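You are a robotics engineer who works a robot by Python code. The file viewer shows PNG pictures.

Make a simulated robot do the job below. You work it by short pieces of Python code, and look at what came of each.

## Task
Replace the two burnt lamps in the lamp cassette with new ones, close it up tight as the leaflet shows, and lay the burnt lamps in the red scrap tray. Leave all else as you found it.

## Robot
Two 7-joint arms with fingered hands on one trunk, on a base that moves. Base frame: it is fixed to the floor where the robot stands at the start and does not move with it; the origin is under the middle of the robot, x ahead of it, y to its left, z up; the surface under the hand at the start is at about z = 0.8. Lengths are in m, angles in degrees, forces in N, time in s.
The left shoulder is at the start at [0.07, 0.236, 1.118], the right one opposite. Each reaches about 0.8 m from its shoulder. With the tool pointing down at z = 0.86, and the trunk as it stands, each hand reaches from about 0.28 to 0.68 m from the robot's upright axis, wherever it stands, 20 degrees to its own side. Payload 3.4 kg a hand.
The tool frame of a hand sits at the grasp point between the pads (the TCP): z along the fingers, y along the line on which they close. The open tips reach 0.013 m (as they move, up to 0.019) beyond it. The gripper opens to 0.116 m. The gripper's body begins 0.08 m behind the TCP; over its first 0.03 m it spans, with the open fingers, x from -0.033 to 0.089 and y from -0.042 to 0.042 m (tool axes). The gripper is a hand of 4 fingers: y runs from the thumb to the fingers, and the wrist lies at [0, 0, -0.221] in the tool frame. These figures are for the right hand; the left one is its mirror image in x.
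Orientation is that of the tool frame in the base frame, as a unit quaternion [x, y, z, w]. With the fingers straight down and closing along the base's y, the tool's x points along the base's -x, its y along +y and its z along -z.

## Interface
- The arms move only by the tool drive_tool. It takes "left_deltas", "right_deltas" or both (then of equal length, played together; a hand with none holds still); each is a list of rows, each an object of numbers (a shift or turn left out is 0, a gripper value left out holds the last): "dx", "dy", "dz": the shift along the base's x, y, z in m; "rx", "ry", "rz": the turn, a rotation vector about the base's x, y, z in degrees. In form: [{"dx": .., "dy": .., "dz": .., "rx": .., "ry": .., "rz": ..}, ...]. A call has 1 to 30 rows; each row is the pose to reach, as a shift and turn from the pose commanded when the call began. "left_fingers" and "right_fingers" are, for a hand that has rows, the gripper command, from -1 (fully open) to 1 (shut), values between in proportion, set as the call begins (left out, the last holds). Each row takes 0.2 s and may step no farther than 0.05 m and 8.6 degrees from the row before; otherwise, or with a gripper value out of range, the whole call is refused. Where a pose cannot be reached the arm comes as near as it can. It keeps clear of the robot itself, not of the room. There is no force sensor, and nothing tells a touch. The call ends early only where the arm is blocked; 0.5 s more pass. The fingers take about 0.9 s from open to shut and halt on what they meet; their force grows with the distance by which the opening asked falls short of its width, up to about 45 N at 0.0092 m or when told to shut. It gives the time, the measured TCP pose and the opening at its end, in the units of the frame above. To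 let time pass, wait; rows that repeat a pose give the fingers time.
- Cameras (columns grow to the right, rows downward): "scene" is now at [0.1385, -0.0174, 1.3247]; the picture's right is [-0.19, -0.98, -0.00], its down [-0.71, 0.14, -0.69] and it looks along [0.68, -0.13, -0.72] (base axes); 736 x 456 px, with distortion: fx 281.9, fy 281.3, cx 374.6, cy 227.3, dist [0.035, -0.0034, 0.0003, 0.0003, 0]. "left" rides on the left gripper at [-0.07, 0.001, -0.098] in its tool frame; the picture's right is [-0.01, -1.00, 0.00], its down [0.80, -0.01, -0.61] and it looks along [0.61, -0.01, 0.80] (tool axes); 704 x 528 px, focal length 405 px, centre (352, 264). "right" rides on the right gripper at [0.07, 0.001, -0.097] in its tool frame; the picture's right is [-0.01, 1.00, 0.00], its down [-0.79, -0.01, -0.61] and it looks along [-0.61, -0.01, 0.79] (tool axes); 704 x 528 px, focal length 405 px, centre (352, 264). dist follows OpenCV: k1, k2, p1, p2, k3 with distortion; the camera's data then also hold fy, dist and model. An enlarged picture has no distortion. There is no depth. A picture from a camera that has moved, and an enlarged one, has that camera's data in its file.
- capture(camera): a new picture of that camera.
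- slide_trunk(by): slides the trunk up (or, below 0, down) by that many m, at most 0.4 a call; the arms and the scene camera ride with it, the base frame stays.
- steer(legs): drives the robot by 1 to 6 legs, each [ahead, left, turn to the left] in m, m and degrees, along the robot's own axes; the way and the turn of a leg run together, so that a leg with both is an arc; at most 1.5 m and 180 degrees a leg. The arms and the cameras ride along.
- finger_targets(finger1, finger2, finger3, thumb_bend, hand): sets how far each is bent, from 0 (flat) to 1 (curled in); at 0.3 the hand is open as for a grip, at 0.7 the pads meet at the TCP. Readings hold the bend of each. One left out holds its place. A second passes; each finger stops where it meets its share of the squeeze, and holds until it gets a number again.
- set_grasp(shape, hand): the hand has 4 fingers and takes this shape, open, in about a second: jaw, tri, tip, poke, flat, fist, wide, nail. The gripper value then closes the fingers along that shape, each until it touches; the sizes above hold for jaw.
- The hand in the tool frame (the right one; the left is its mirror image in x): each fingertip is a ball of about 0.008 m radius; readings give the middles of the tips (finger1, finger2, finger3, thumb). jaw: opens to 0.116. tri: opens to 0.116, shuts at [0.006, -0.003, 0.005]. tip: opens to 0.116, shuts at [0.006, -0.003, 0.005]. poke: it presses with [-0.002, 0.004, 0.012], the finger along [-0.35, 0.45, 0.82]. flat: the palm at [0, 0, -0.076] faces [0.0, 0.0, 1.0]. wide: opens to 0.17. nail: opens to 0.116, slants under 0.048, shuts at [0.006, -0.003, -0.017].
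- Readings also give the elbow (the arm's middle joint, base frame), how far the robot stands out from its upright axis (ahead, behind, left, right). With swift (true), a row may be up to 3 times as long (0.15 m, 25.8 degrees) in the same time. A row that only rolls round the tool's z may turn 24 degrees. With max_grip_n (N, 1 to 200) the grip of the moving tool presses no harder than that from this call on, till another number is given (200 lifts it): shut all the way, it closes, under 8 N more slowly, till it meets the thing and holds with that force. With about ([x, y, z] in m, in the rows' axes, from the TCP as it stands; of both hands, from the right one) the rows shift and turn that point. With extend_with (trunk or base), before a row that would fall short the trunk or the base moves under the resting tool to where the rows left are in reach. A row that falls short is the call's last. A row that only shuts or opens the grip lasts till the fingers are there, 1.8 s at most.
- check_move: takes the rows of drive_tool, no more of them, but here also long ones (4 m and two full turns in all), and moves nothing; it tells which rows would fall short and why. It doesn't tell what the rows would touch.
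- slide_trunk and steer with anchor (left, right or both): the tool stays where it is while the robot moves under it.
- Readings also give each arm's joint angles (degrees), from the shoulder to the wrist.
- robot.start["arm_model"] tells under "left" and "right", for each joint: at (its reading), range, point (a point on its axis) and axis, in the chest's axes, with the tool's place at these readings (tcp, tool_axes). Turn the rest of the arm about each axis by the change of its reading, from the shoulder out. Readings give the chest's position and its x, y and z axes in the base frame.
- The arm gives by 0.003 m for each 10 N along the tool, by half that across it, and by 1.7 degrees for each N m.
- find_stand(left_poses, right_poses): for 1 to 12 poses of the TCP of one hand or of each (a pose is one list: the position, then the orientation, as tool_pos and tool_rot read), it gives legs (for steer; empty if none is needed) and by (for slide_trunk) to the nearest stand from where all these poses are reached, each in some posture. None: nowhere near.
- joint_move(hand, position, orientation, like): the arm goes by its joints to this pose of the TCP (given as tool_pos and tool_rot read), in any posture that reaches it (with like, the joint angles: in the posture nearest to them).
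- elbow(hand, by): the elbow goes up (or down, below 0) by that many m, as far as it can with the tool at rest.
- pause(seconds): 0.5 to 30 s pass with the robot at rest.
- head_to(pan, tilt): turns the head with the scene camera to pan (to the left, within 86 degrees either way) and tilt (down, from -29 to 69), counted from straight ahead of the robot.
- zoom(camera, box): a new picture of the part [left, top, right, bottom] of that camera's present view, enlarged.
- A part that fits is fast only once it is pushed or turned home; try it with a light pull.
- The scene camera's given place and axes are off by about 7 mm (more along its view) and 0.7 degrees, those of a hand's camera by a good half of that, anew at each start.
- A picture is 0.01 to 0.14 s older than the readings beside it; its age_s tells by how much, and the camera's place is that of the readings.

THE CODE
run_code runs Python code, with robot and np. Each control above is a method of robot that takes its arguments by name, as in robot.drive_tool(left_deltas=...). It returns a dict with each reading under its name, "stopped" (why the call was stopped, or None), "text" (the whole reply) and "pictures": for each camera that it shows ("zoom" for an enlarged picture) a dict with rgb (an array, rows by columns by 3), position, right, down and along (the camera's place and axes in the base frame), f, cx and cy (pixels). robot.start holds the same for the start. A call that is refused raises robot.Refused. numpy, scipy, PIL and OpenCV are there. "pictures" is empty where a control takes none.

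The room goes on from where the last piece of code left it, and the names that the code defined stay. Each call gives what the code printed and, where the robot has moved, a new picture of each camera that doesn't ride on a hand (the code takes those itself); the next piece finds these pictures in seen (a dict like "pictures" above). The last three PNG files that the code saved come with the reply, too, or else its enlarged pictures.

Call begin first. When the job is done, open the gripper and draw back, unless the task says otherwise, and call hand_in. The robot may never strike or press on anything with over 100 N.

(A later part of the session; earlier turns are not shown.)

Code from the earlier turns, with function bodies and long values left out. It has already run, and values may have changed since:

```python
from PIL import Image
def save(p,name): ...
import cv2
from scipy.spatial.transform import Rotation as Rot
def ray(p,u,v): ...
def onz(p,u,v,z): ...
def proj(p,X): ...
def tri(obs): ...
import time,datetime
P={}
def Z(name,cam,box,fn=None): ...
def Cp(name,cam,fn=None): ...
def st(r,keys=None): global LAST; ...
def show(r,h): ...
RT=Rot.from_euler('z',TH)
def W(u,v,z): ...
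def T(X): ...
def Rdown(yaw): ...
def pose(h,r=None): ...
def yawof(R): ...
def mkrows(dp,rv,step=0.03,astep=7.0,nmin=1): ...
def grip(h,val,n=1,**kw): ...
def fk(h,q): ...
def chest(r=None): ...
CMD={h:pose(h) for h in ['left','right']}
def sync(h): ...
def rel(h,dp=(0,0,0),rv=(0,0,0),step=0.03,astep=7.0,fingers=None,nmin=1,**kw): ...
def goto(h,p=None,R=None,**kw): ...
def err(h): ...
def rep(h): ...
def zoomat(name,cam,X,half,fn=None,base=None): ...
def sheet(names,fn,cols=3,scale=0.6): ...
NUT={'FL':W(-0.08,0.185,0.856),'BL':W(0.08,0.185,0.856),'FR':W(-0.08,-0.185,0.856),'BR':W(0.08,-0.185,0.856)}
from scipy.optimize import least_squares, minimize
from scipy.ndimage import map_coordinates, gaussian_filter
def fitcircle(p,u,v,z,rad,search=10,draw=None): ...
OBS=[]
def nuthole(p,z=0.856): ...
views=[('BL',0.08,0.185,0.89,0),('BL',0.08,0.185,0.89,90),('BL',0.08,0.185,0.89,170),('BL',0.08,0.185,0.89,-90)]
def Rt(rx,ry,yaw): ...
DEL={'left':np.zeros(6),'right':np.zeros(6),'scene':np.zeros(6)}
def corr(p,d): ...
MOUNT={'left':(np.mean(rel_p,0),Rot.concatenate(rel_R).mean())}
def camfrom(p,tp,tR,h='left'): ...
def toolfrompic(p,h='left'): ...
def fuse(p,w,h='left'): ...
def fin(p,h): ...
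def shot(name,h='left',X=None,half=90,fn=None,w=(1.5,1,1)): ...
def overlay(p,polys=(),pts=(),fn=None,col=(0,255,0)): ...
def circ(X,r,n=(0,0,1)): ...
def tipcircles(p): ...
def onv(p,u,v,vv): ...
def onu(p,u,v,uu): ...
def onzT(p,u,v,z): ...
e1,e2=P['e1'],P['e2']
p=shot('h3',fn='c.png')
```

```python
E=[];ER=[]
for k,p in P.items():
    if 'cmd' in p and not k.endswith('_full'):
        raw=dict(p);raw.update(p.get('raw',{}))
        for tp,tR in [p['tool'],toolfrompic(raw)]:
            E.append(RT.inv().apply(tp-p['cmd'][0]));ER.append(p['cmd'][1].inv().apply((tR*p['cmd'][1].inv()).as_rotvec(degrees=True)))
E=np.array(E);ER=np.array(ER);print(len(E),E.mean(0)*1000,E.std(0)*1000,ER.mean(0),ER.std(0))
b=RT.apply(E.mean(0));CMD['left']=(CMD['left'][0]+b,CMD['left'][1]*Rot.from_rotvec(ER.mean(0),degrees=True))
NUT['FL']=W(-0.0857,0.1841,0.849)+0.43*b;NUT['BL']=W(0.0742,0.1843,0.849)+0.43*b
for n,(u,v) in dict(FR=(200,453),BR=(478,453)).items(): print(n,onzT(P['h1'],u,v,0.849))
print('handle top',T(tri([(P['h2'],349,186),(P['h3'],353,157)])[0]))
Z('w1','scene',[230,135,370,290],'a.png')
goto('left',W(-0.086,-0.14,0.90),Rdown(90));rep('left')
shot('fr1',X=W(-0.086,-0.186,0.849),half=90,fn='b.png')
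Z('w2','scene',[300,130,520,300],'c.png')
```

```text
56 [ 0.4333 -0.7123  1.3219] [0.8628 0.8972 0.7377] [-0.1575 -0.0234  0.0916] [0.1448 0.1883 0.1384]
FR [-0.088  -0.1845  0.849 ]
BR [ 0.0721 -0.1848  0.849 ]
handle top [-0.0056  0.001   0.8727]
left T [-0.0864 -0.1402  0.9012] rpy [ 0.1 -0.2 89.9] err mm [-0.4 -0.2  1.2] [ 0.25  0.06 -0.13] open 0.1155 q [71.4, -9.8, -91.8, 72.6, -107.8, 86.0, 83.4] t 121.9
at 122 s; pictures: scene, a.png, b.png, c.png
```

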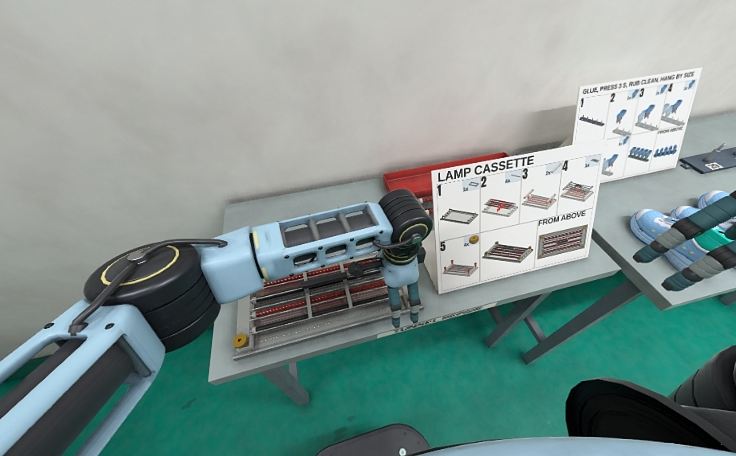

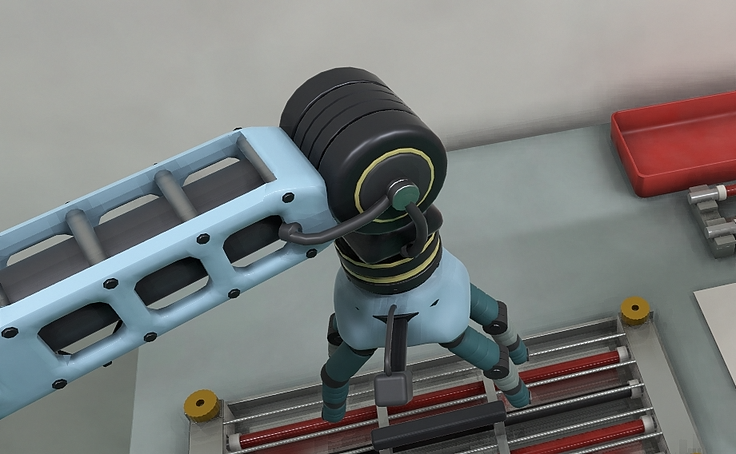

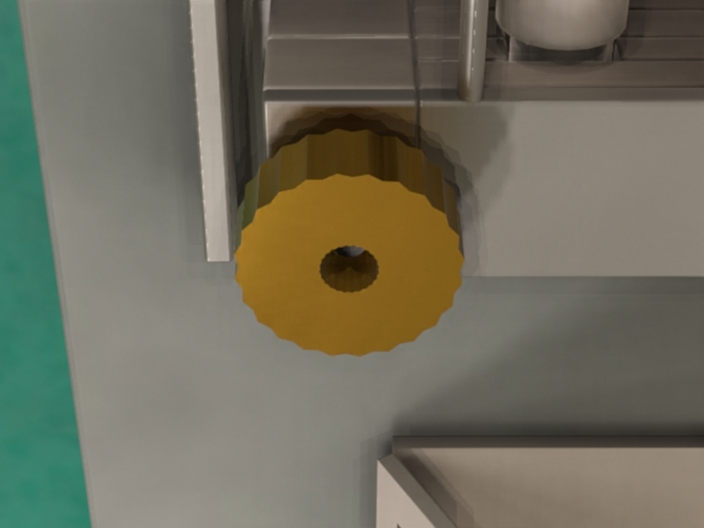

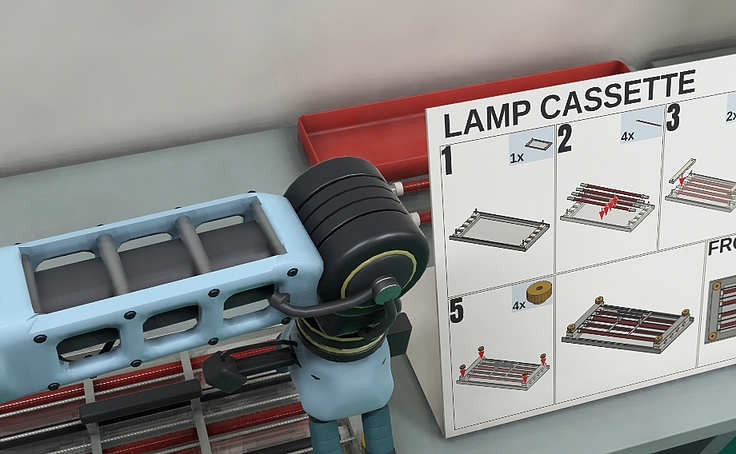

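```python
p=P['fr1'];u,v,rad,q=fitcircle(p,349,269,0.8495,0.0033,6);print('FR',onzT(p,u,v,0.8495),rad)
XP=0.019
def gv(op): return 1-2*op/0.116
def pinchpose(X,yaw,xp=XP):
    R=Rdown(yaw); return np.asarray(X)-R.apply([xp,0,0.004]),R
def pinchpt(h='left',xp=XP):
    p,R=CMD[h];return p+R.apply([xp,0,0.004])
def turn(ang,dz=0,h='left',astep=7.0,xp=XP,**kw):
    n=int(np.ceil(abs(ang)/(astep*29)))
    for i in range(n):
        r=rel(h,(0,0,dz/n),(0,0,ang/n),astep=astep,about=[float(x) for x in pinchpt(h,xp)-CMD[h][0]],**kw)
    return r
goto('left',W(-0.086,-0.1,0.94),Rdown(60))
goto('left',W(-0.086,0.185,0.92),Rdown(-90),fingers=gv(0.044))
X=NUT['FL']-[0,0,0.005]
goto('left',*pinchpose(X+[0,0,0.03],-90))
goto('left',*pinchpose(X,-90),step=0.01);rep('left')
p=shot('g0',X=X,half=170);overlay(p,tipcircles(p)+[circ(NUT['FL'],0.013)],fn='a.png')
```

```text
FR [-0.0862 -0.1864  0.8495] 0.00325356943497142
left T [-0.0863  0.1651  0.8494] rpy [ -0.1  -0.1 -90.2] err mm [-0.7  0.3  0.8] [-0.07  0.09 -0.22] open 0.0443 q [76.6, 49.1, -106.8, 114.6, -110.2, 69.7, -109.5] t 130.7
at 131 s; pictures: scene, a.png
```

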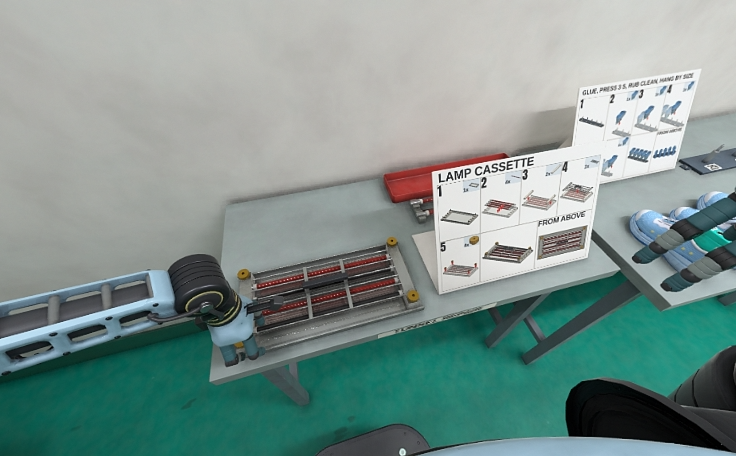

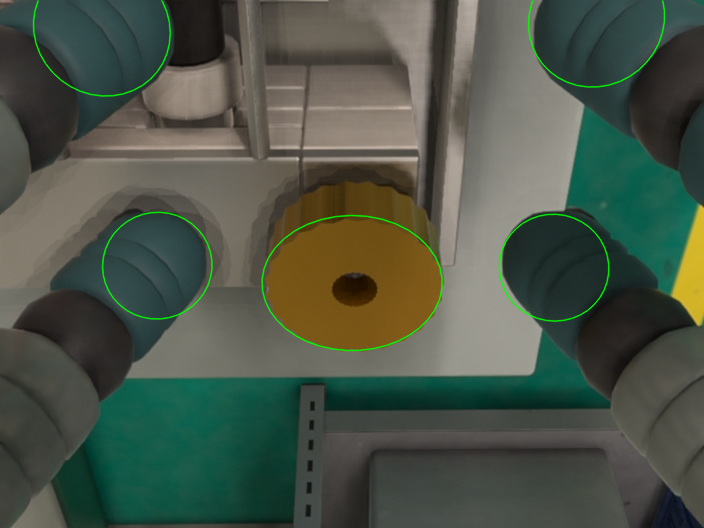

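```python
r=grip('left',1,max_grip_n=30); rep('left'); print(r['left_fingertips'],r['left_bend'])
p=shot('g1',X=X,half=170);overlay(p,tipcircles(p)+[circ(NUT['FL'],0.013)],fn='a.png')
r=turn(30,astep=4); rep('left'); print(r['left_fingertips'],r['left_bend'])
p=shot('g2',X=X,half=170);overlay(p,tipcircles(p)+[circ(NUT['FL'],0.013)],fn='b.png')
```

```text
left T [-0.0862  0.165   0.849 ] rpy [ -0.1  -0.1 -90.2] err mm [-0.7  0.2  0.4] [-0.07  0.09 -0.22] open 0.0067 q [76.5, 49.1, -106.8, 114.6, -110.3, 69.6, -109.5] t 135.9
[[-0.0194, 0.0058, 0.003], [0.0189, 0.0173, 0.0046], [0.0187, -0.0173, 0.0034], [-0.0184, -0.0023, 0.0024]] [0.71, 0.64, 0.64, 0.74]
left T [-0.0756  0.167   0.8488] rpy [ -0.1  -0.2 -60.4] err mm [ 0.4 -0.3  0.2] [-0.16 -0.03 -0.38] open 0.0062 q [73.8, 49.3, -103.2, 112.7, -110.4, 71.1, -82.2] t 138.5
[[-0.0191, 0.0047, 0.0029], [0.0187, 0.0141, 0.0035], [0.0193, -0.0149, 0.0039], [-0.0193, -0.0017, 0.0017]] [0.72, 0.66, 0.65, 0.75]
at 139 s; pictures: scene, a.png, b.png
```

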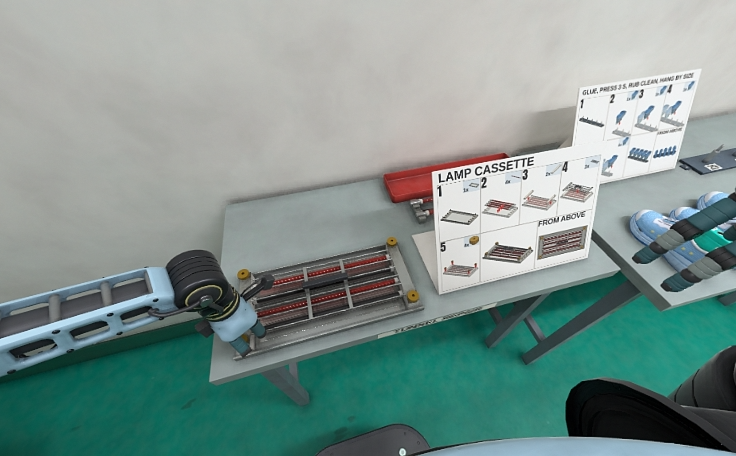

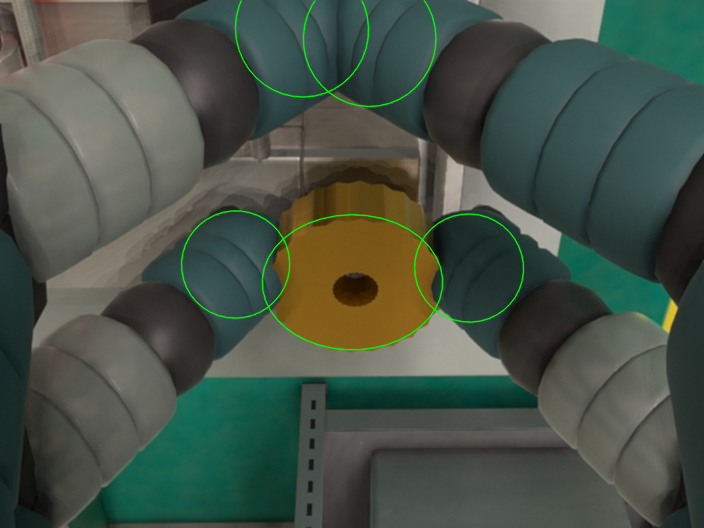

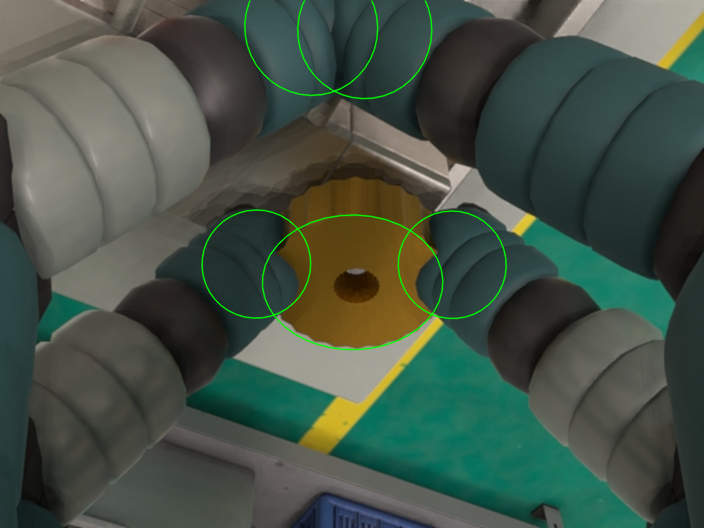

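```python
def yellow(p):
    im=np.asarray(p['rgb']).astype(float); return np.clip((im[...,0]-im[...,2])/(im.sum(2)+20),0,1)
def teeth(p,Xc,n=24,span=180,rr=(0.0123,0.0131),full=False):
    camaz=np.arctan2(*(p['position']-Xc)[[1,0]])
    a=camaz+np.pi+np.radians(np.linspace(-span/2,span/2,int(span*2),endpoint=False)); y=yellow(p);s=0
    for r_ in np.linspace(rr[0],rr[1],7):
        q=proj(p,Xc+r_*np.stack([np.cos(a),np.sin(a),0*a],1)); s=s+map_coordinates(y,[q[:,1],q[:,0]],order=1,mode='nearest')
    s=s-gaussian_filter(s,20,mode='nearest');s*=np.hanning(len(s))
    if full: return [(k,round(abs(np.sum(s*np.exp(1j*k*a))),1)) for k in range(18,32)]
    c=np.sum(s*np.exp(1j*n*a));return round(np.degrees(np.angle(c))/n%(360/n),1),round(abs(c),1)
def holefit(p,Xg,search=10):
    u,v=proj(p,Xg)[0];u,v,rad,q=fitcircle(p,u,v,Xg[2],0.00327,search);return onz(p,u,v,Xg[2]),rad,(u,v)
Xc,_,_=holefit(P['g0'],NUT['FL']);print(teeth(P['g0'],Xc,full=True))
for k in ['g0','g1','g2']:
    Xc,rad,_=holefit(P[k],NUT['FL']);print(k,T(Xc),rad,teeth(P[k],Xc,span=100))
for i in range(3):
    r=turn(5,astep=4);p=shot('g3%d'%i,X=X,half=110);Xc,rad,_=holefit(p,NUT['FL']);print(T(Xc),rad,teeth(p,Xc,span=100),r['left_fingertips'][1:3])
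sheet(['g30','g31','g32'],'a.png')
```

```text
[(18, np.float64(0.6)), (19, np.float64(1.6)), (20, np.float64(0.4)), (21, np.float64(7.0)), (22, np.float64(20.7)), (23, np.float64(34.5)), (24, np.float64(39.6)), (25, np.float64(32.4)), (26, np.float64(18.0)), (27, np.float64(5.3)), (28, np.float64(1.1)), (29, np.float64(1.2)), (30, np.float64(0.3)), (31, np.float64(0.2))]
g0 [-0.0859  0.1843  0.8496] 0.003203681569062678 (np.float64(14.9), np.float64(21.6))
g1 [-0.086   0.1845  0.8496] 0.0031941348929204415 (np.float64(5.9), np.float64(22.7))
g2 [-0.086   0.1834  0.8496] 0.0032521581277957087 (np.float64(9.4), np.float64(21.8))
[-0.0863  0.1841  0.8496] 0.003260878169916575 (np.float64(14.6), np.float64(25.9)) [[0.0187, 0.0141, 0.0035], [0.0193, -0.0149, 0.0039]]
[-0.086   0.1839  0.8496] 0.0032721409944477127 (np.float64(4.6), np.float64(26.6)) [[0.0187, 0.0141, 0.0035], [0.0193, -0.0149, 0.0039]]
[-0.0856  0.1834  0.8496] 0.0032604086123900963 (np.float64(9.8), np.float64(26.1)) [[0.0187, 0.0141, 0.0035], [0.0193, -0.0149, 0.0039]]
at 144 s; pictures: scene, a.png
```

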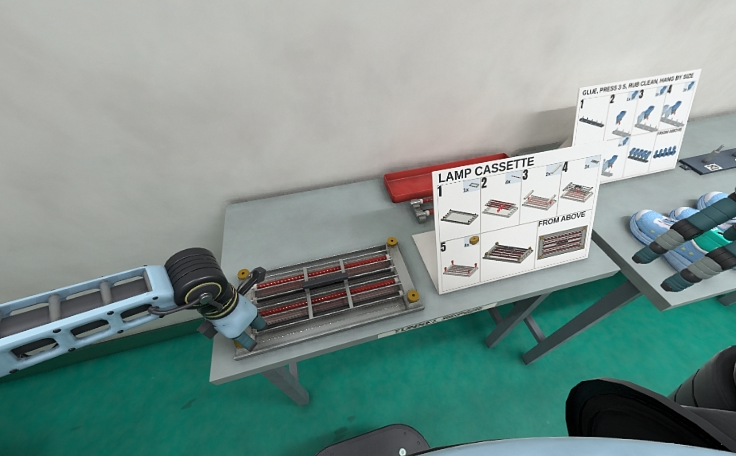

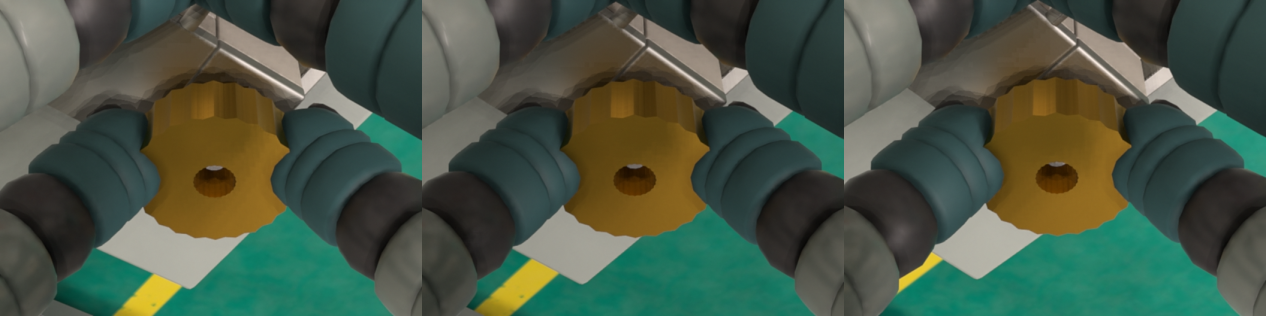

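```python
def onaxis(p,u,v,X):
    o,d=ray(p,u,v);t=(np.asarray(X)[:2]-o[:2])@d[:2]/(d[:2]@d[:2]);return o+t*d
def nutz(p,Xg,search=14):
    Xc,rad,(u,v)=holefit(p,Xg,search);Y=onaxis(p,u,v,Xg);return Y[2],np.linalg.norm((Y-Xg)[:2]),rad
r=grip('left',1,max_grip_n=12);print(r['left_fingertips'][1:3])
names=[]
for i in range(3):
    r=turn(75);p=shot('g4%d'%i,X=X,half=130);names.append('g4%d'%i);print(nutz(p,NUT['FL']),r['left_fingertips'][1:3]);rep('left')
r=grip('left',gv(0.042));p=shot('g5',X=X,half=130);names.append('g5');print(nutz(p,NUT['FL']))
sheet(names,'a.png',cols=2,scale=0.8)
```

```text
[[0.0192, 0.0156, 0.0044], [0.0193, -0.0149, 0.0039]]
(np.float64(0.8500350781154785), np.float64(0.00011937962010147369), np.float64(0.0032043952317449783)) [[0.0192, 0.0156, 0.0044], [0.0188, -0.0157, 0.0038]]
left T [-0.07    0.194   0.8483] rpy [ 0.4 -0.  29.7] err mm [-0.9  0.7 -0.3] [ 0.32  0.17 -0.29] open 0.0057 q [67.1, 53.5, -94.8, 111.9, -112.0, 74.3, 2.0] t 150.2
(np.float64(0.8499694649570886), np.float64(0.00017026942201806263), np.float64(0.003226528557106634)) [[0.0192, 0.0156, 0.0044], [0.0188, -0.0157, 0.0038]]
left T [-0.0917  0.2024  0.8484] rpy [  0.1  -0.1 104.8] err mm [-1.3  0.2 -0.2] [ 0.08  0.08 -0.22] open 0.0059 q [61.8, 57.7, -90.5, 117.0, -114.9, 75.7, 77.4] t 152.9
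(np.float64(0.8500133549560174), np.float64(0.0005517339939362895), np.float64(0.003243559794864264)) [[0.0192, 0.0156, 0.0044], [0.0188, -0.0157, 0.0038]]
left T [-0.1047  0.1835  0.8491] rpy [ -0.2  -0.1 179.6] err mm [-0.2 -0.3  0.5] [ 0.24  0.1  -0.35] open 0.0058 q [54.1, 55.5, -83.1, 119.4, -118.9, 80.4, 155.1] t 155.7
(np.float64(0.850223450620721), np.float64(0.0007073868776786365), np.float64(0.0032578517326915064))
at 157 s; pictures: scene, a.png
```

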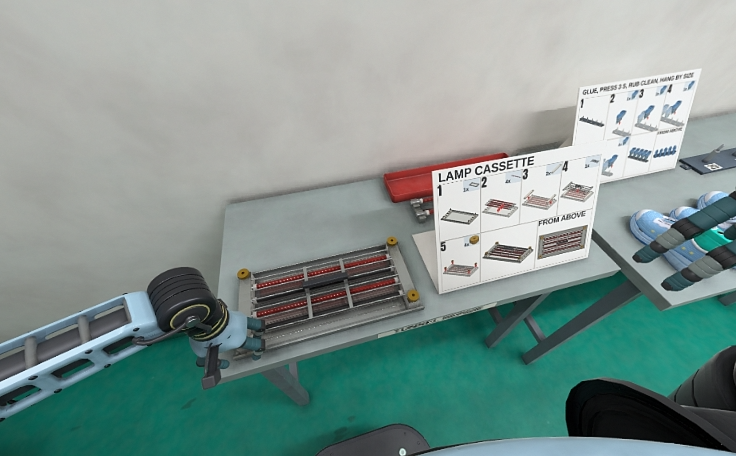

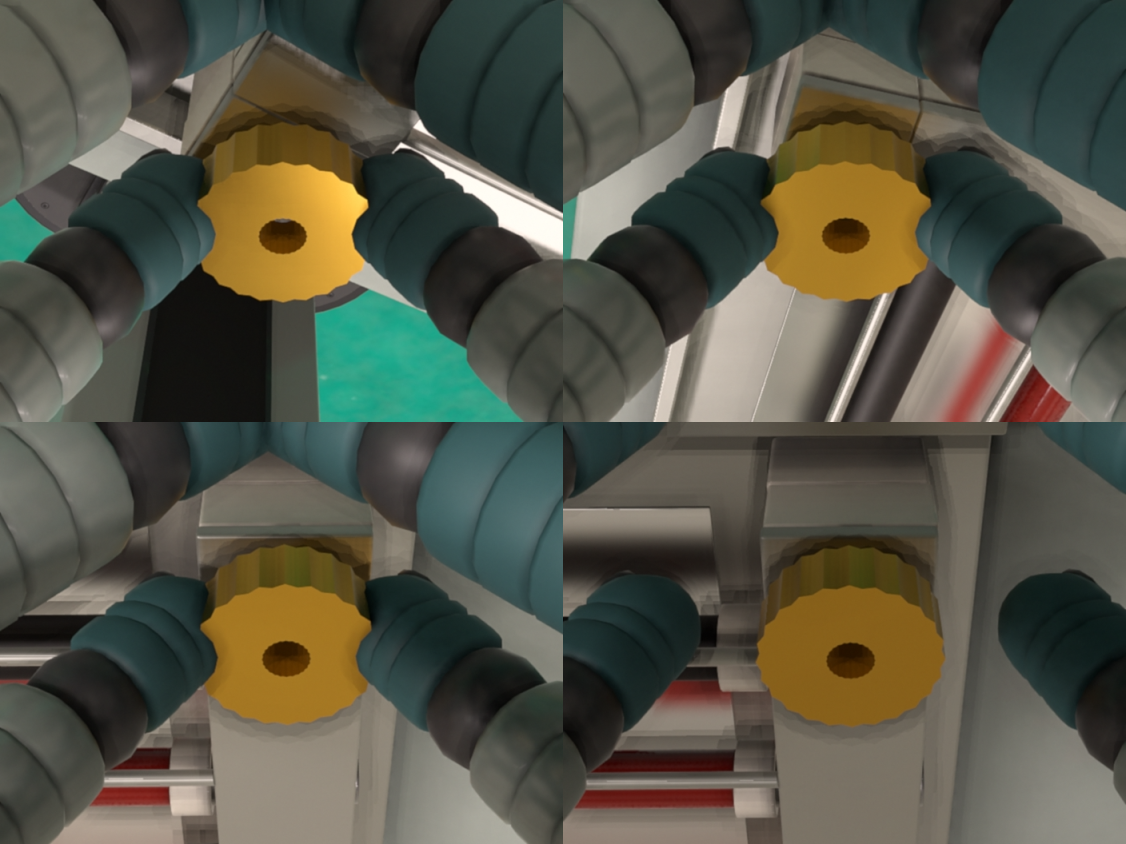

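```python
def cyaw(h='left'):
    return YAW[h]
YAW={'left':180.0}
def spin(to,dz=0,astep=7.0,h='left',**kw):
    ang=to-YAW[h]
    if astep>8.5: kw['swift']=True
    if abs(ang)<1e-6: return rel(h,(0,0,dz))
    n=int(np.ceil(abs(ang)/astep));k=int(np.ceil(n/29))
    for j in range(k):
        a=ang/k;m=int(np.ceil(n/k));ab=pinchpt(h)-CMD[h][0]
        rows=[{'dz':dz/k*i/m,'rz':a*i/m} for i in range(1,m+1)]
        if kw.get('swift') and j==k-1: rows.append(rows[-1])
        r=st(robot.drive_tool(**{h+'_deltas':rows},about=[float(x) for x in ab],**kw))
        p,R=CMD[h];dR=Rot.from_euler('z',a,degrees=True);CMD[h]=(p+[0,0,dz/k]+ab-dR.apply(ab),dR*R);YAW[h]+=a
        if r['stopped']: print(r['text'][:800]);sync(h);raise RuntimeError('stopped')
    return r
BOX=[252,226,452,376]
def look(name):
    p=Z(name,'left',BOX);return fin(p,'left')
def holepx(p,guess=None):
    tp,tR=p['fused'];Xg=tp+tR.apply([XP,0,-0.001]) if guess is None else guess
    u,v=proj(p,Xg)[0];u,v,rad,q=fitcircle(p,u,v,Xg[2],0.00327,24);return u,v,rad
ZT={k:0.8496 for k in ['FL','BL','FR','BR']};ZT['FL']=0.8503
TURNS={k:0.0 for k in ZT};TURNS['FL']=270
def unstroke(n,y0,y1,F=8,pull=0.002,fast=14):
    X=NUT[n].copy()
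    spin(y0,dz=ZT[n]-0.005-pinchpt()[2],astep=20)
    grip('left',1,max_grip_n=F)
    dz=(y1-y0)/360*0.001
    spin(y1,dz=dz,astep=fast);TURNS[n]+=y1-y0
    a=look('A');ua,va,ra=holepx(a);za=onaxis(a,ua,va,X)
    tips=LAST['left_fingertips'][1:3]
    if pull:
        rel('left',(0,0,pull),nmin=2);b=look('B');ub,vb,rb=holepx(b)
        exp=proj(a,za-[0,0,pull])[0,1]-va
        fr=1-(vb-va)/exp
    else: fr=0
    print(n,'turns %.2f'%(TURNS[n]/360),'z %.4f'%za[2],'side %.1f'%(1000*np.linalg.norm((za-X)[:2])),'px',round(ua),round(va),'rad %.2f'%(ra*1000),'follow %.2f'%fr,'tips',tips[0][1],tips[1][1],'t',LAST['time_s'])
    ZT[n]+=dz
    if fr>0.6: return True
    if pull: rel('left',(0,0,-pull))
    grip('left',gv(0.040))
    return False
t0=time.time()
for i in range(2):
    if unstroke('FL',-135,185): break
    print(time.time()-t0)
rep('left');look('C');sheet(['A','B','C'],'a.png')
```

```text
FL turns 1.64 z 0.8412 side 3.7 px 392 224 rad 0.00 follow 0.95 tips 0.0205 -0.0107 t 172.0
left T [-0.1122  0.1806  0.8506] rpy [   0.1   -0.4 -175.1] err mm [-7.7 -1.5 -1.6] [-0.1   0.35 -0.05] open 0.0051 q [53.7, 55.8, -82.6, 120.6, -118.7, 80.8, 160.9] t 172.0
at 172 s; pictures: scene, a.png
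```

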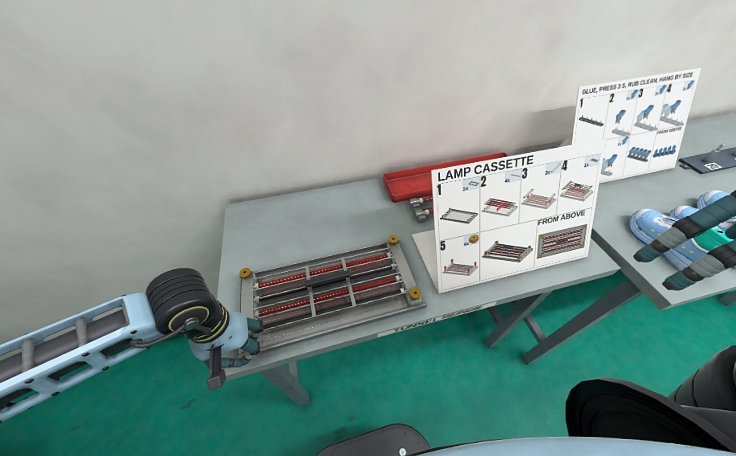

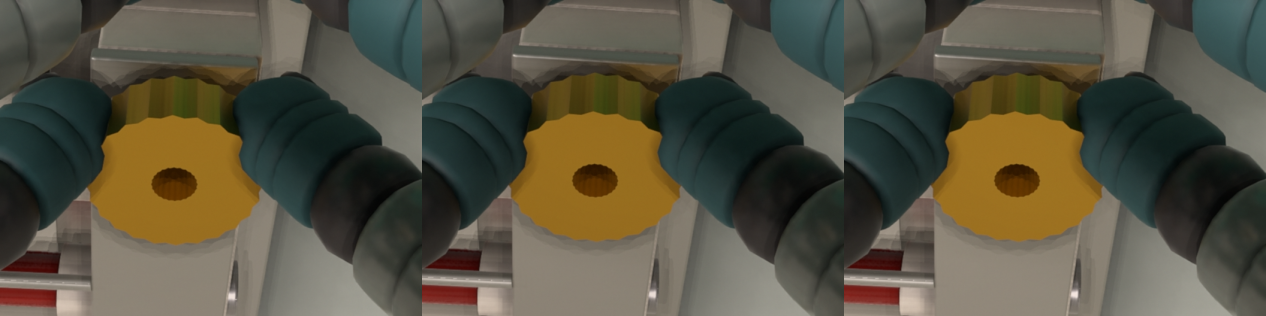

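```python
print(LAST['text'])
grip('left',gv(0.046));rep('left')
rel('left',(0,0,0.04));rep('left')
for to,a in [(-135,20),(185,14),(-135,7),(185,7)]:
    t0=LAST['time_s'];r=spin(to,astep=a);rep('left');print(T(pose('left')[0]+pose('left')[1].apply([XP,0,0.004])),LAST['time_s']-t0)
    print([l for l in r['text'].split('\n') if not any(l.startswith(k) for k in ['left_','right_','time_s','trunk','robot x','stands','chest','head'])])
```

```text
time_s: 172.0
left_tool_pos: [0.4624, 0.0714, 0.8506]
left_tool_rot: [0.992, 0.124, -0.003, 0.001]
left_opening: 0.0051
left_shape: jaw
left_bend: [0.72, 0.61, 0.69, 0.72]
left_fingertips: [[-0.019, 0.0042, 0.0037], [0.0188, 0.0205, 0.0038], [0.0192, -0.0107, 0.0039], [-0.019, -0.0057, 0.0024]]
left_joint angles: [53.7, 55.8, -82.6, 120.6, -118.7, 80.8, 160.9]
left_elbow: [0.2796, 0.3085, 1.1349]
right_tool_pos: [0.4151, -0.5709, 1.158]
right_tool_rot: [-0.079, 0.997, 0.001, 0.0]
right_opening: 0.1159
right_shape: jaw
right_bend: [0.3, 0.3, 0.3, 0.3]
right_fingertips: [[0.0189, 0.0666, 0.0054], [-0.0191, 0.0661, 0.0055], [-0.0186, -0.0659, 0.0051], [0.0193, -0.066, 0.0042]]
right_joint angles: [75.0, 131.4, -50.3, 132.1, -63.0, 103.4, 97.5]
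right_elbow: [0.1291, -0.6319, 1.2996]
left joints allow a turn about the tool's z of: [340.0, -10.0]
trunk travel left (down, up): [-0.745, 0.195]
robot x, y, heading: [0.1426, -0.1667, 9.2]
stands out: [0.405, 0.263, 0.509, 0.527]
chest position: [0.1385, -0.1677, 1.2366]
chest axes: [[0.9874, 0.1585, 0.0012], [-0.1585, 0.9874, 0.001], [-0.0011, -0.0011, 1.0]]
head pan, tilt: [-15.0, 50.0]
left T [-0.1046  0.183   0.8524] rpy [   0.     0.  -174.9] err mm [-0.2  0.9  0.2] [0.   0.   0.06] open 0.0464 q [54.0, 55.8, -82.4, 120.2, -118.8, 80.8, 160.6] t 173.1
left T [-0.1039  0.182   0.8939] rpy [   0.     0.1 -174.9] err mm [ 0.6 -0.2  1.7] [-0.   -0.11  0.06] open 0.0464 q [58.6, 57.5, -80.5, 124.3, -113.5, 85.1, 161.6] t 174.0
left T [-0.0988  0.1707  0.8925] rpy [   0.1   -0.1 -134.9] err mm [0.1 0.4 0.3] [-0.11 -0.04  0.06] open 0.0464 q [77.7, 54.4, -101.4, 122.4, -108.1, 76.0, -153.7] t 177.9
[-0.0854  0.1842  0.8885] 3.9000000000000057
["left joints allow a turn about the tool's z of: [20.0, -330.0]"]
left T [-0.1033  0.182   0.8906] rpy [   0.     0.  -175.2] err mm [ 1.1 -0.1 -1.6] [ 0.    0.   -0.16] open 0.0464 q [58.5, 57.3, -80.6, 124.1, -113.6, 85.1, 161.5] t 183.2
[-0.0844  0.1836  0.8866] 5.299999999999983
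["left joints allow a turn about the tool's z of: [340.0, -10.0]"]
left T [-0.099   0.1712  0.8922] rpy [  -0.     0.2 -135. ] err mm [-0.1  0.8  0. ] [ 0.14 -0.07 -0.04] open 0.0464 q [78.2, 54.1, -102.1, 122.2, -107.9, 75.8, -153.7] t 193.7
[-0.0856  0.1846  0.8883] 10.5
["left joints allow a turn about the tool's z of: [20.0, -330.0]"]
left T [-0.1041  0.182   0.8913] rpy [   0.     0.  -174.9] err mm [ 0.4 -0.1 -0.9] [0.   0.   0.06] open 0.0464 q [57.7, 57.2, -80.3, 124.0, -114.3, 85.0, 161.5] t 204.0
[-0.0851  0.1837  0.8873] 10.300000000000011
["left joints allow a turn about the tool's z of: [340.0, -10.0]"]
at 204 s; pictures: scene
```

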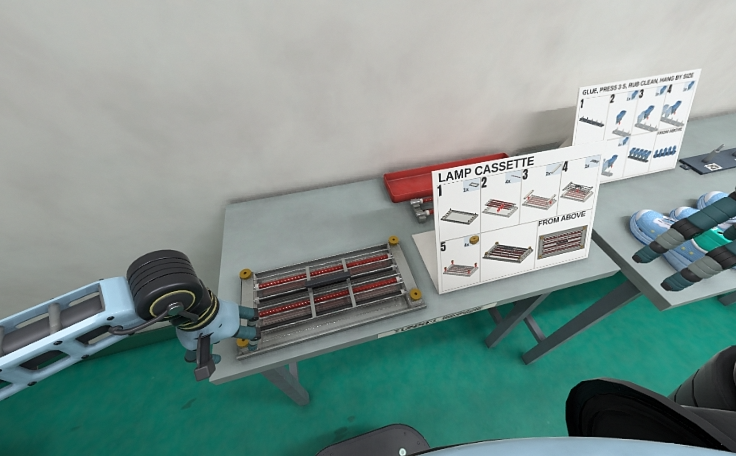

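```python
def findhole(p,Xg,rng=0.006,rad=0.00327):
    im=np.asarray(p['rgb']).astype(float); y=np.log(np.clip(gaussian_filter(im[...,0]-im[...,2],1.0),0,None)+12)
    a=np.linspace(0,2*np.pi,48,endpoint=False); c=np.stack([np.cos(a),np.sin(a),0*a],1)
    c0=proj(p,Xg)[0];off=proj(p,Xg+rad*c)-c0; nn=off/np.linalg.norm(off,axis=1,keepdims=True)
    rp=np.abs(off).max();S=int(rng/rad*rp)
    def sc(cx,cy,s,e):
        q=np.stack([cx,cy],-1)[...,None,:]+off*s
        i=q-e*nn;o=q+e*nn
        d=map_coordinates(y,[o[...,1],o[...,0]],order=1,mode='nearest')-map_coordinates(y,[i[...,1],i[...,0]],order=1,mode='nearest')
        return np.mean(np.tanh(d/0.35),-1)
    stp=max(1,int(rp/14));gx,gy=np.meshgrid(np.arange(-S,S+1,stp)+c0[0],np.arange(-S,S+1,stp)+c0[1])
    s=sc(gx,gy,1.0,max(2,rp*0.12));j=np.unravel_index(np.argmax(s),s.shape)
    f=lambda x:-sc(np.array(x[0]),np.array(x[1]),np.clip(x[2],0.88,1.12),1.5)
    x0=np.array([gx[j],gy[j],1.0])
    o=minimize(f,x0,method='Nelder-Mead',options=dict(initial_simplex=x0+np.vstack([np.zeros(3),np.diag([1.5,1.5,0.04])]),xatol=0.02))
    return o.x[0],o.x[1],float(np.clip(o.x[2],0.88,1.12))*rad,-o.fun
def yawto(to,p=None,h='left',astep=20,**kw):
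    # pure roll about the vertical tool axis, any angle
    ang=to-YAW[h]
    if abs(ang)>1e-6:
        n=int(np.ceil(abs(ang)/astep));k=int(np.ceil(n/30))
        for j in range(k):
            a=ang/k;m=int(np.ceil(n/k))
            r=st(robot.drive_tool(**{h+'_deltas':[{'rz':a*i/m} for i in range(1,m+1)]},**kw))
            CMD[h]=(CMD[h][0],Rot.from_euler('z',a,degrees=True)*CMD[h][1]);YAW[h]+=a
            if r['stopped']: print(r['text'][:800]);sync(h);raise RuntimeError('stopped')
    if p is not None: goto(h,p)
def measnut(n,yaws=(180,90,0,-90),hz=0.03,z=None):
    ob=[];names=[]
    for y in yaws:
        X=NUT[n].copy();X[2]=ZT[n] if z is None else z
        yawto(y,X+[0,0,hz])
        k='m%s%d'%(n,len(ob));p=shot(k,X=X,half=100);u,v,rad,s=findhole(p,X,0.012);ob.append((p,u,v));names.append(k)
        print('  ',y,onzT(p,u,v,X[2]),round(rad*1000,2),round(s,2))
    Y,rs=tri(ob);print(n,T(Y),rs);return Y,names
grip('left',-0.3)
Y,n1=measnut('FL');NUT['FL']=Y
goto('left',NUT['BL']+[0,0,0.035])
Y,n2=measnut('BL',yaws=(-90,0,90,180));NUT['BL']=Y
sheet(n1+n2,'a.png',cols=4,scale=0.5)
```

```text
180 [-0.0869  0.1777  0.8512] 3.29 0.86
   90 [-0.0868  0.1778  0.8512] 3.09 0.92
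   0 [-0.0881  0.1769  0.8512] 3.25 0.7
   -90 [-0.0875  0.1771  0.8512] 3.42 0.6
FL [-0.0873  0.1774  0.8514] [0.0004, 0.0007, 0.0007, 0.0004]
   -90 [0.0728 0.1785 0.8496] 3.35 0.88
   0 [0.0733 0.1785 0.8496] 3.17 0.97
   90 [0.0726 0.179  0.8496] 3.13 0.91
   180 [0.073  0.1796 0.8496] 3.28 0.89
BL [0.0729 0.1789 0.8492] [0.0002, 0.0004, 0.0003, 0.0008]
at 220 s; pictures: scene, a.png
```

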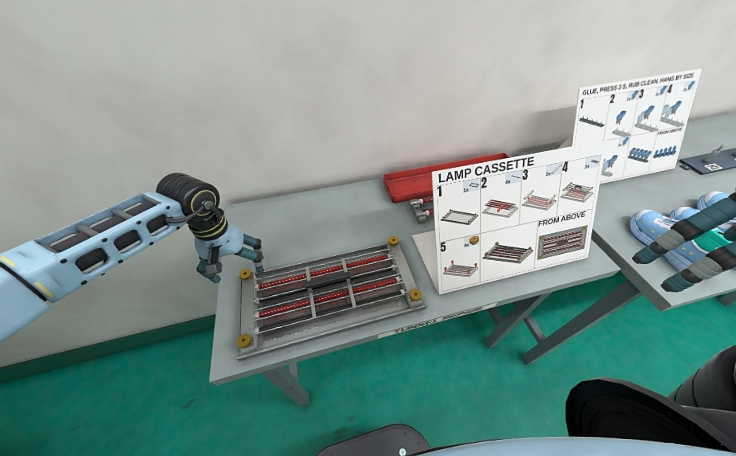

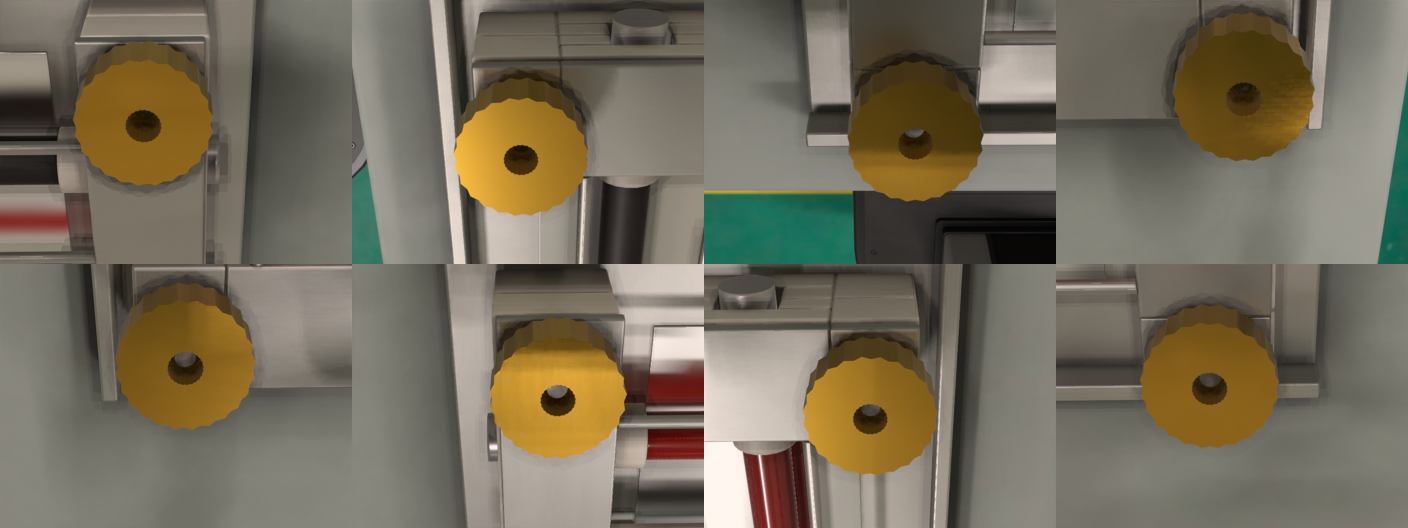

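```python
ZT['FL']=0.8513
def cage_at(n,dz=0): return np.r_[NUT[n][:2],ZT[n]-0.005+0.003+dz]
goto('left',cage_at('FL',0.035),fingers=gv(0.03));yawto(-135)
goto('left',cage_at('FL'),step=0.01);rep('left')
BOX=[252,186,452,336]
p=look('A');print(teeth(p,np.r_[NUT['FL'][:2],ZT['FL']],span=60))
r=grip('left',1,max_grip_n=15);rep('left');print(r['left_fingertips'],r['left_bend'])
p=look('B');overlay(p,tipcircles(p),fn='b.png')
names=['A','B']
for i in range(4):
    yawto(YAW['left']+5);p=look('k%d'%i);names.append('k%d'%i)
    u,v,rad,s=findhole(p,np.r_[NUT['FL'][:2],ZT['FL']],0.004);Xc=onz(p,u,v,ZT['FL']);print(T(Xc),teeth(p,Xc,span=60),LAST['left_fingertips'])
sheet(names,'a.png')
```

```text
left T [-0.0874  0.1776  0.8487] rpy [  -0.2    0.2 -135. ] err mm [-0.1  0.2 -0.6] [ 0.25 -0.04 -0.04] open 0.0295 q [85.6, 49.7, -116.4, 116.2, -107.1, 65.1, -153.8] t 227.4
(np.float64(6.2), np.float64(14.2))
left T [-0.0876  0.1777  0.8482] rpy [   0.     0.3 -135. ] err mm [-0.3  0.3 -1.1] [ 0.18 -0.18 -0.04] open 0.0 q [85.5, 49.7, -116.4, 116.2, -107.2, 65.0, -153.8] t 229.3
[[-0.0185, 0.0058, 0.0029], [0.0193, 0.0038, 0.004], [0.0197, -0.005, 0.0034], [-0.0191, -0.001, 0.0033]] [0.71, 0.72, 0.71, 0.7]
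[-0.0878  0.1782  0.8513] (np.float64(3.1), np.float64(11.8)) [[-0.0192, 0.0053, 0.0039], [0.0185, 0.0028, 0.0039], [0.0186, -0.0039, 0.0045], [-0.0187, -0.0023, 0.0031]]
[-0.0883  0.1777  0.8513] (np.float64(6.0), np.float64(7.8)) [[-0.0181, 0.0056, 0.0035], [0.0185, 0.0028, 0.0039], [0.0186, -0.0039, 0.0045], [-0.0187, -0.0023, 0.0031]]
[-0.0875  0.1779  0.8513] (np.float64(9.8), np.float64(6.2)) [[-0.0181, 0.0056, 0.0035], [0.0185, 0.0028, 0.0039], [0.0182, -0.0028, 0.0027], [-0.0187, -0.0023, 0.0031]]
[-0.0875  0.1778  0.8513] (np.float64(13.9), np.float64(9.9)) [[-0.0181, 0.0056, 0.0035], [0.0199, 0.0031, 0.0031], [0.0195, -0.0034, 0.0026], [-0.0187, -0.0023, 0.0031]]
at 233 s; pictures: scene, b.png, a.png
```

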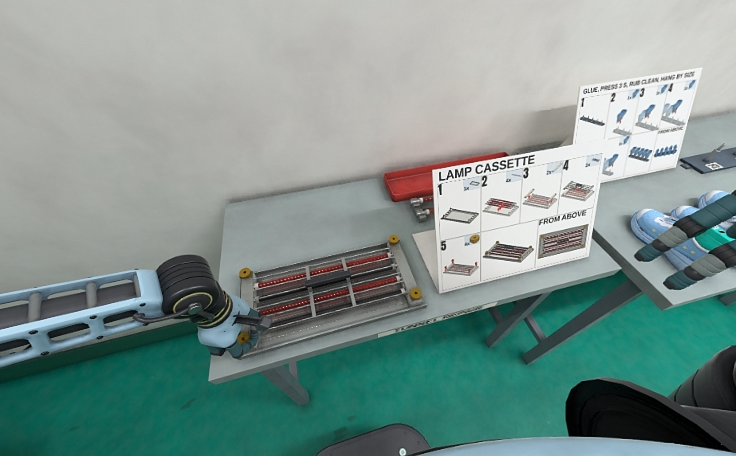

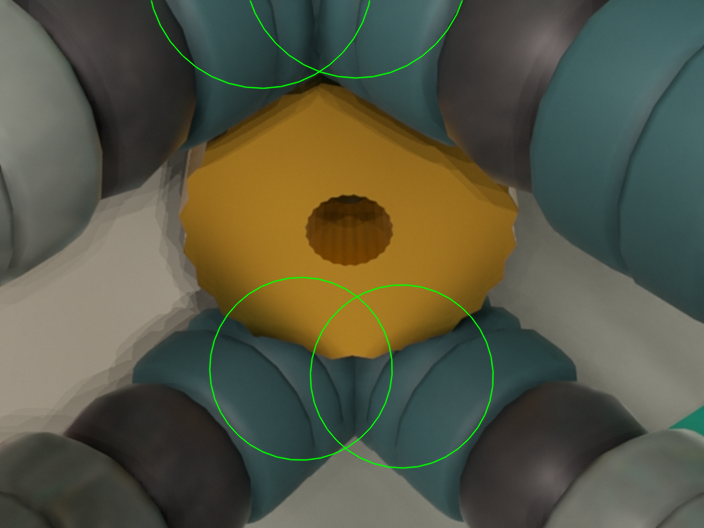

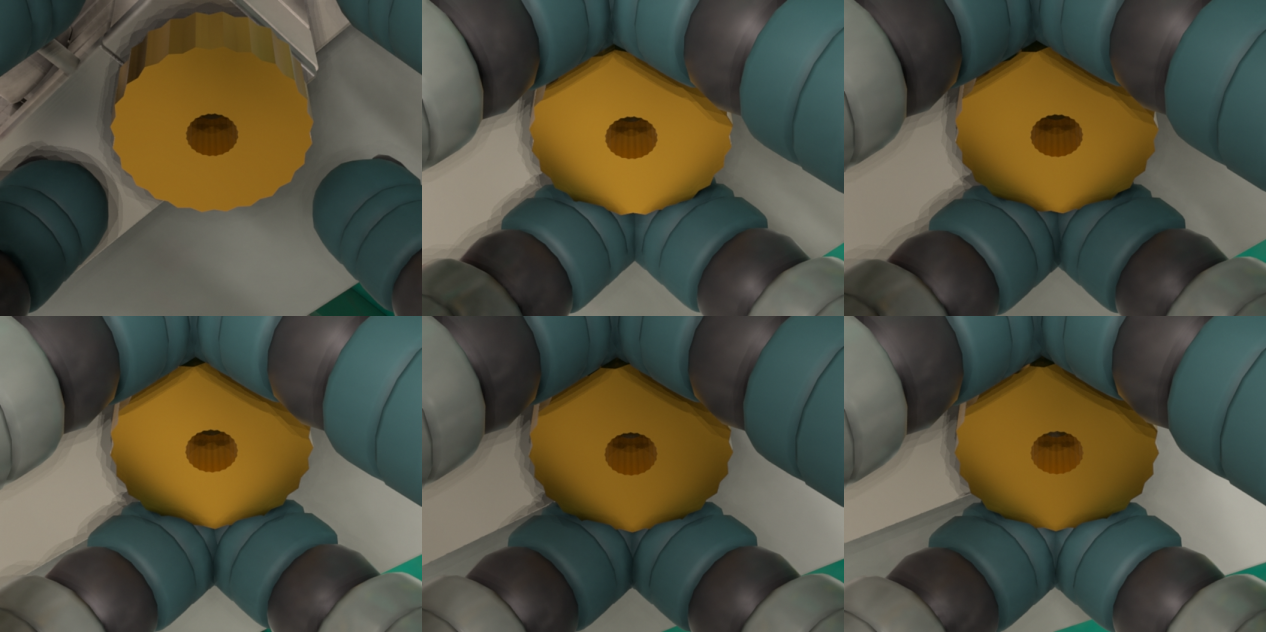

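```python
def nutmeas(n,name='A'):
    p=look(name);X=np.r_[NUT[n][:2],ZT[n]];u,v,rad,s=findhole(p,X,0.005);Y=onaxis(p,u,v,X)
    return dict(z=Y[2],side=1000*np.linalg.norm((Y-X)[:2]),u=u,v=v,rad=rad*1000,s=s,Y=Y,p=p)
def unstroke(n,y0,y1,F=15,pull=0.002,astep=20,pitch=0.001):
    yawto(y0)
    d=cage_at(n)-CMD['left'][0]
    if np.linalg.norm(d)>0.0002: rel('left',d)
    grip('left',1,max_grip_n=F)
    yawto(y1,astep=astep);TURNS[n]+=y1-y0;ZT[n]+=(y1-y0)/360*pitch
    a=nutmeas(n,'A');fr=0
    if pull:
        rel('left',(0,0,pull),nmin=2);b=nutmeas(n,'B')
        exp=proj(a['p'],a['Y']-[0,0,pull])[0,1]-a['v'];fr=1-(b['v']-a['v'])/exp
    print(n,'turns %.2f'%(TURNS[n]/360),'zexp %.4f z %.4f'%(ZT[n],a['z']),'side %.1f'%a['side'],'px',round(a['u']),round(a['v']),'s %.2f'%a['s'],'follow %.2f'%fr,'err',err('left')[0].round(1),'t',LAST['time_s'],end=' ')
    if fr>0.7: print('FREE?');return True
    if pull: rel('left',(0,0,-pull))
    grip('left',gv(0.026));c=nutmeas(n,'C');print('open z %.4f side %.1f v %.0f'%(c['z'],c['side'],c['v']))
    return False
t0=time.time()
TURNS['FL']+=20
unstroke('FL',YAW['left'],185)
for i in range(2):
    if unstroke('FL',-135,185): break
print(time.time()-t0)
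sheet(['A','B','C'],'a.png')
```

```text
FL turns 2.53 zexp 0.8521 z 0.8521 side 1.1 px 355 233 s 0.55 follow 0.56 err [ 0.3 -1.  -0.6] t 238.1 open z 0.8527 side 0.5 v 240
FL turns 3.42 zexp 0.8530 z 0.8526 side 1.0 px 351 230 s 0.49 follow 0.84 err [-0.3  0.7 -1.9] t 250.3 FREE?
46.85454344749451
at 250 s; pictures: scene, a.png
```

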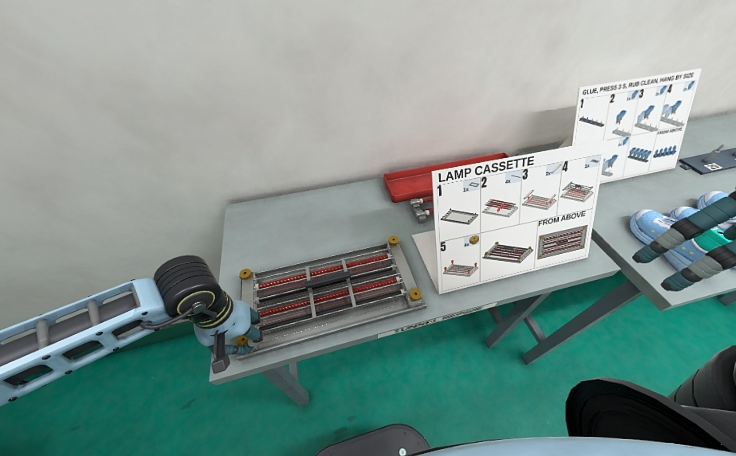

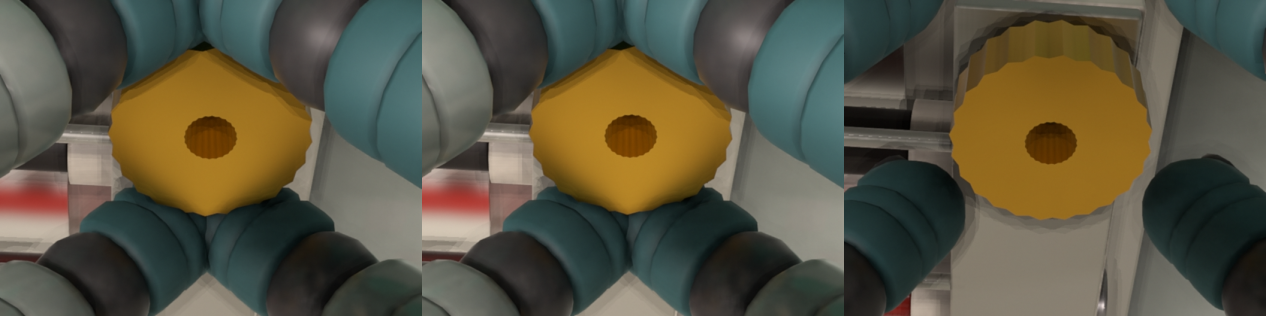

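```python
def bgrise(pa,pb,z=0.825):
    ga=cv2.GaussianBlur(cv2.cvtColor(np.asarray(pa['rgb']).astype(np.uint8),cv2.COLOR_RGB2GRAY).astype(np.float32),(0,0),1.5)
    gb=cv2.GaussianBlur(cv2.cvtColor(np.asarray(pb['rgb']).astype(np.uint8),cv2.COLOR_RGB2GRAY).astype(np.float32),(0,0),1.5)
    ha=ga-cv2.GaussianBlur(ga,(0,0),6);hb=gb-cv2.GaussianBlur(gb,(0,0),6)
    xs=np.r_[np.arange(8,150,2),np.arange(555,696,2)];ys=np.arange(270,335,2)
    gx,gy=np.meshgrid(xs,ys);gx=gx.ravel();gy=gy.ravel()
    d=np.outer((gx-pa['cx'])/pa['f'],pa['right'])+np.outer((gy-pa['cy'])/pa['f'],pa['down'])+pa['along']
    X=pa['position']+d*((z-pa['position'][2])/d[:,2])[:,None];A=ha[gy,gx];out=[]
    for dl in np.arange(-0.001,0.0041,0.0001):
        q=proj(pa,X-[0,0,dl]);B=map_coordinates(hb,[q[:,1],q[:,0]],order=1,mode='nearest');out.append((np.corrcoef(A,B)[0,1],dl))
    return max(out)
print(bgrise(P['A'],P['B']))
rel('left',(0,0,-0.002));grip('left',gv(0.026))
def unstroke(n,y0,y1,F=15,pull=0.002,astep=20,pitch=0.001):
    yawto(y0)
    d=cage_at(n)-CMD['left'][0]
    if np.linalg.norm(d)>0.0002: rel('left',d)
    grip('left',1,max_grip_n=F)
    dz=(y1-y0)/360*pitch
    yawto(y1,astep=astep);TURNS[n]+=y1-y0;ZT[n]+=dz
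    print(n,'turns %.2f'%(TURNS[n]/360),end=' ')
    if pull:
        rel('left',(0,0,dz))
        a=nutmeas(n,'A');rel('left',(0,0,pull),nmin=2);b=nutmeas(n,'B')
        cc,dl=bgrise(a['p'],b['p'])
        print('rise %.1f (%.2f)'%(dl*1000,cc),'v %.0f>%.0f'%(a['v'],b['v']),end=' ')
        if dl>0.72*pull and b['v']-a['v']>-4: print('FREE?');return True
        rel('left',(0,0,-pull))
    grip('left',gv(0.026));c=nutmeas(n,'C');print('zexp %.4f z %.4f side %.1f u %.0f v %.0f s %.2f'%(ZT[n],c['z'],c['side'],c['u'],c['v'],c['s']),'t',LAST['time_s'])
    return False
t0=time.time()
for i in range(4):
    if unstroke('FL',-135,185): break
print(time.time()-t0)
sheet(['A','B','C'],'a.png')
```

```text
(np.float64(0.9200092204385543), np.float64(0.00020000000000000052))
FL turns 4.31 rise 1.3 (0.70) v 226>224 zexp 0.8539 z 0.8541 side 0.3 u 350 v 226 s 0.54 t 264.7
FL turns 5.19 rise 1.4 (0.75) v 231>229 zexp 0.8548 z 0.8544 side 1.0 u 354 v 218 s 0.53 t 278.4
FL turns 6.08 rise 1.3 (0.41) v 219>214 zexp 0.8557 z 0.8542 side 0.9 u 359 v 211 s 0.54 t 291.7
FL turns 6.97 rise 1.2 (0.53) v 212>212 zexp 0.8566 z 0.8536 side 0.9 u 355 v 204 s 0.54 t 304.5
120.87283182144165
at 305 s; pictures: scene, a.png
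```

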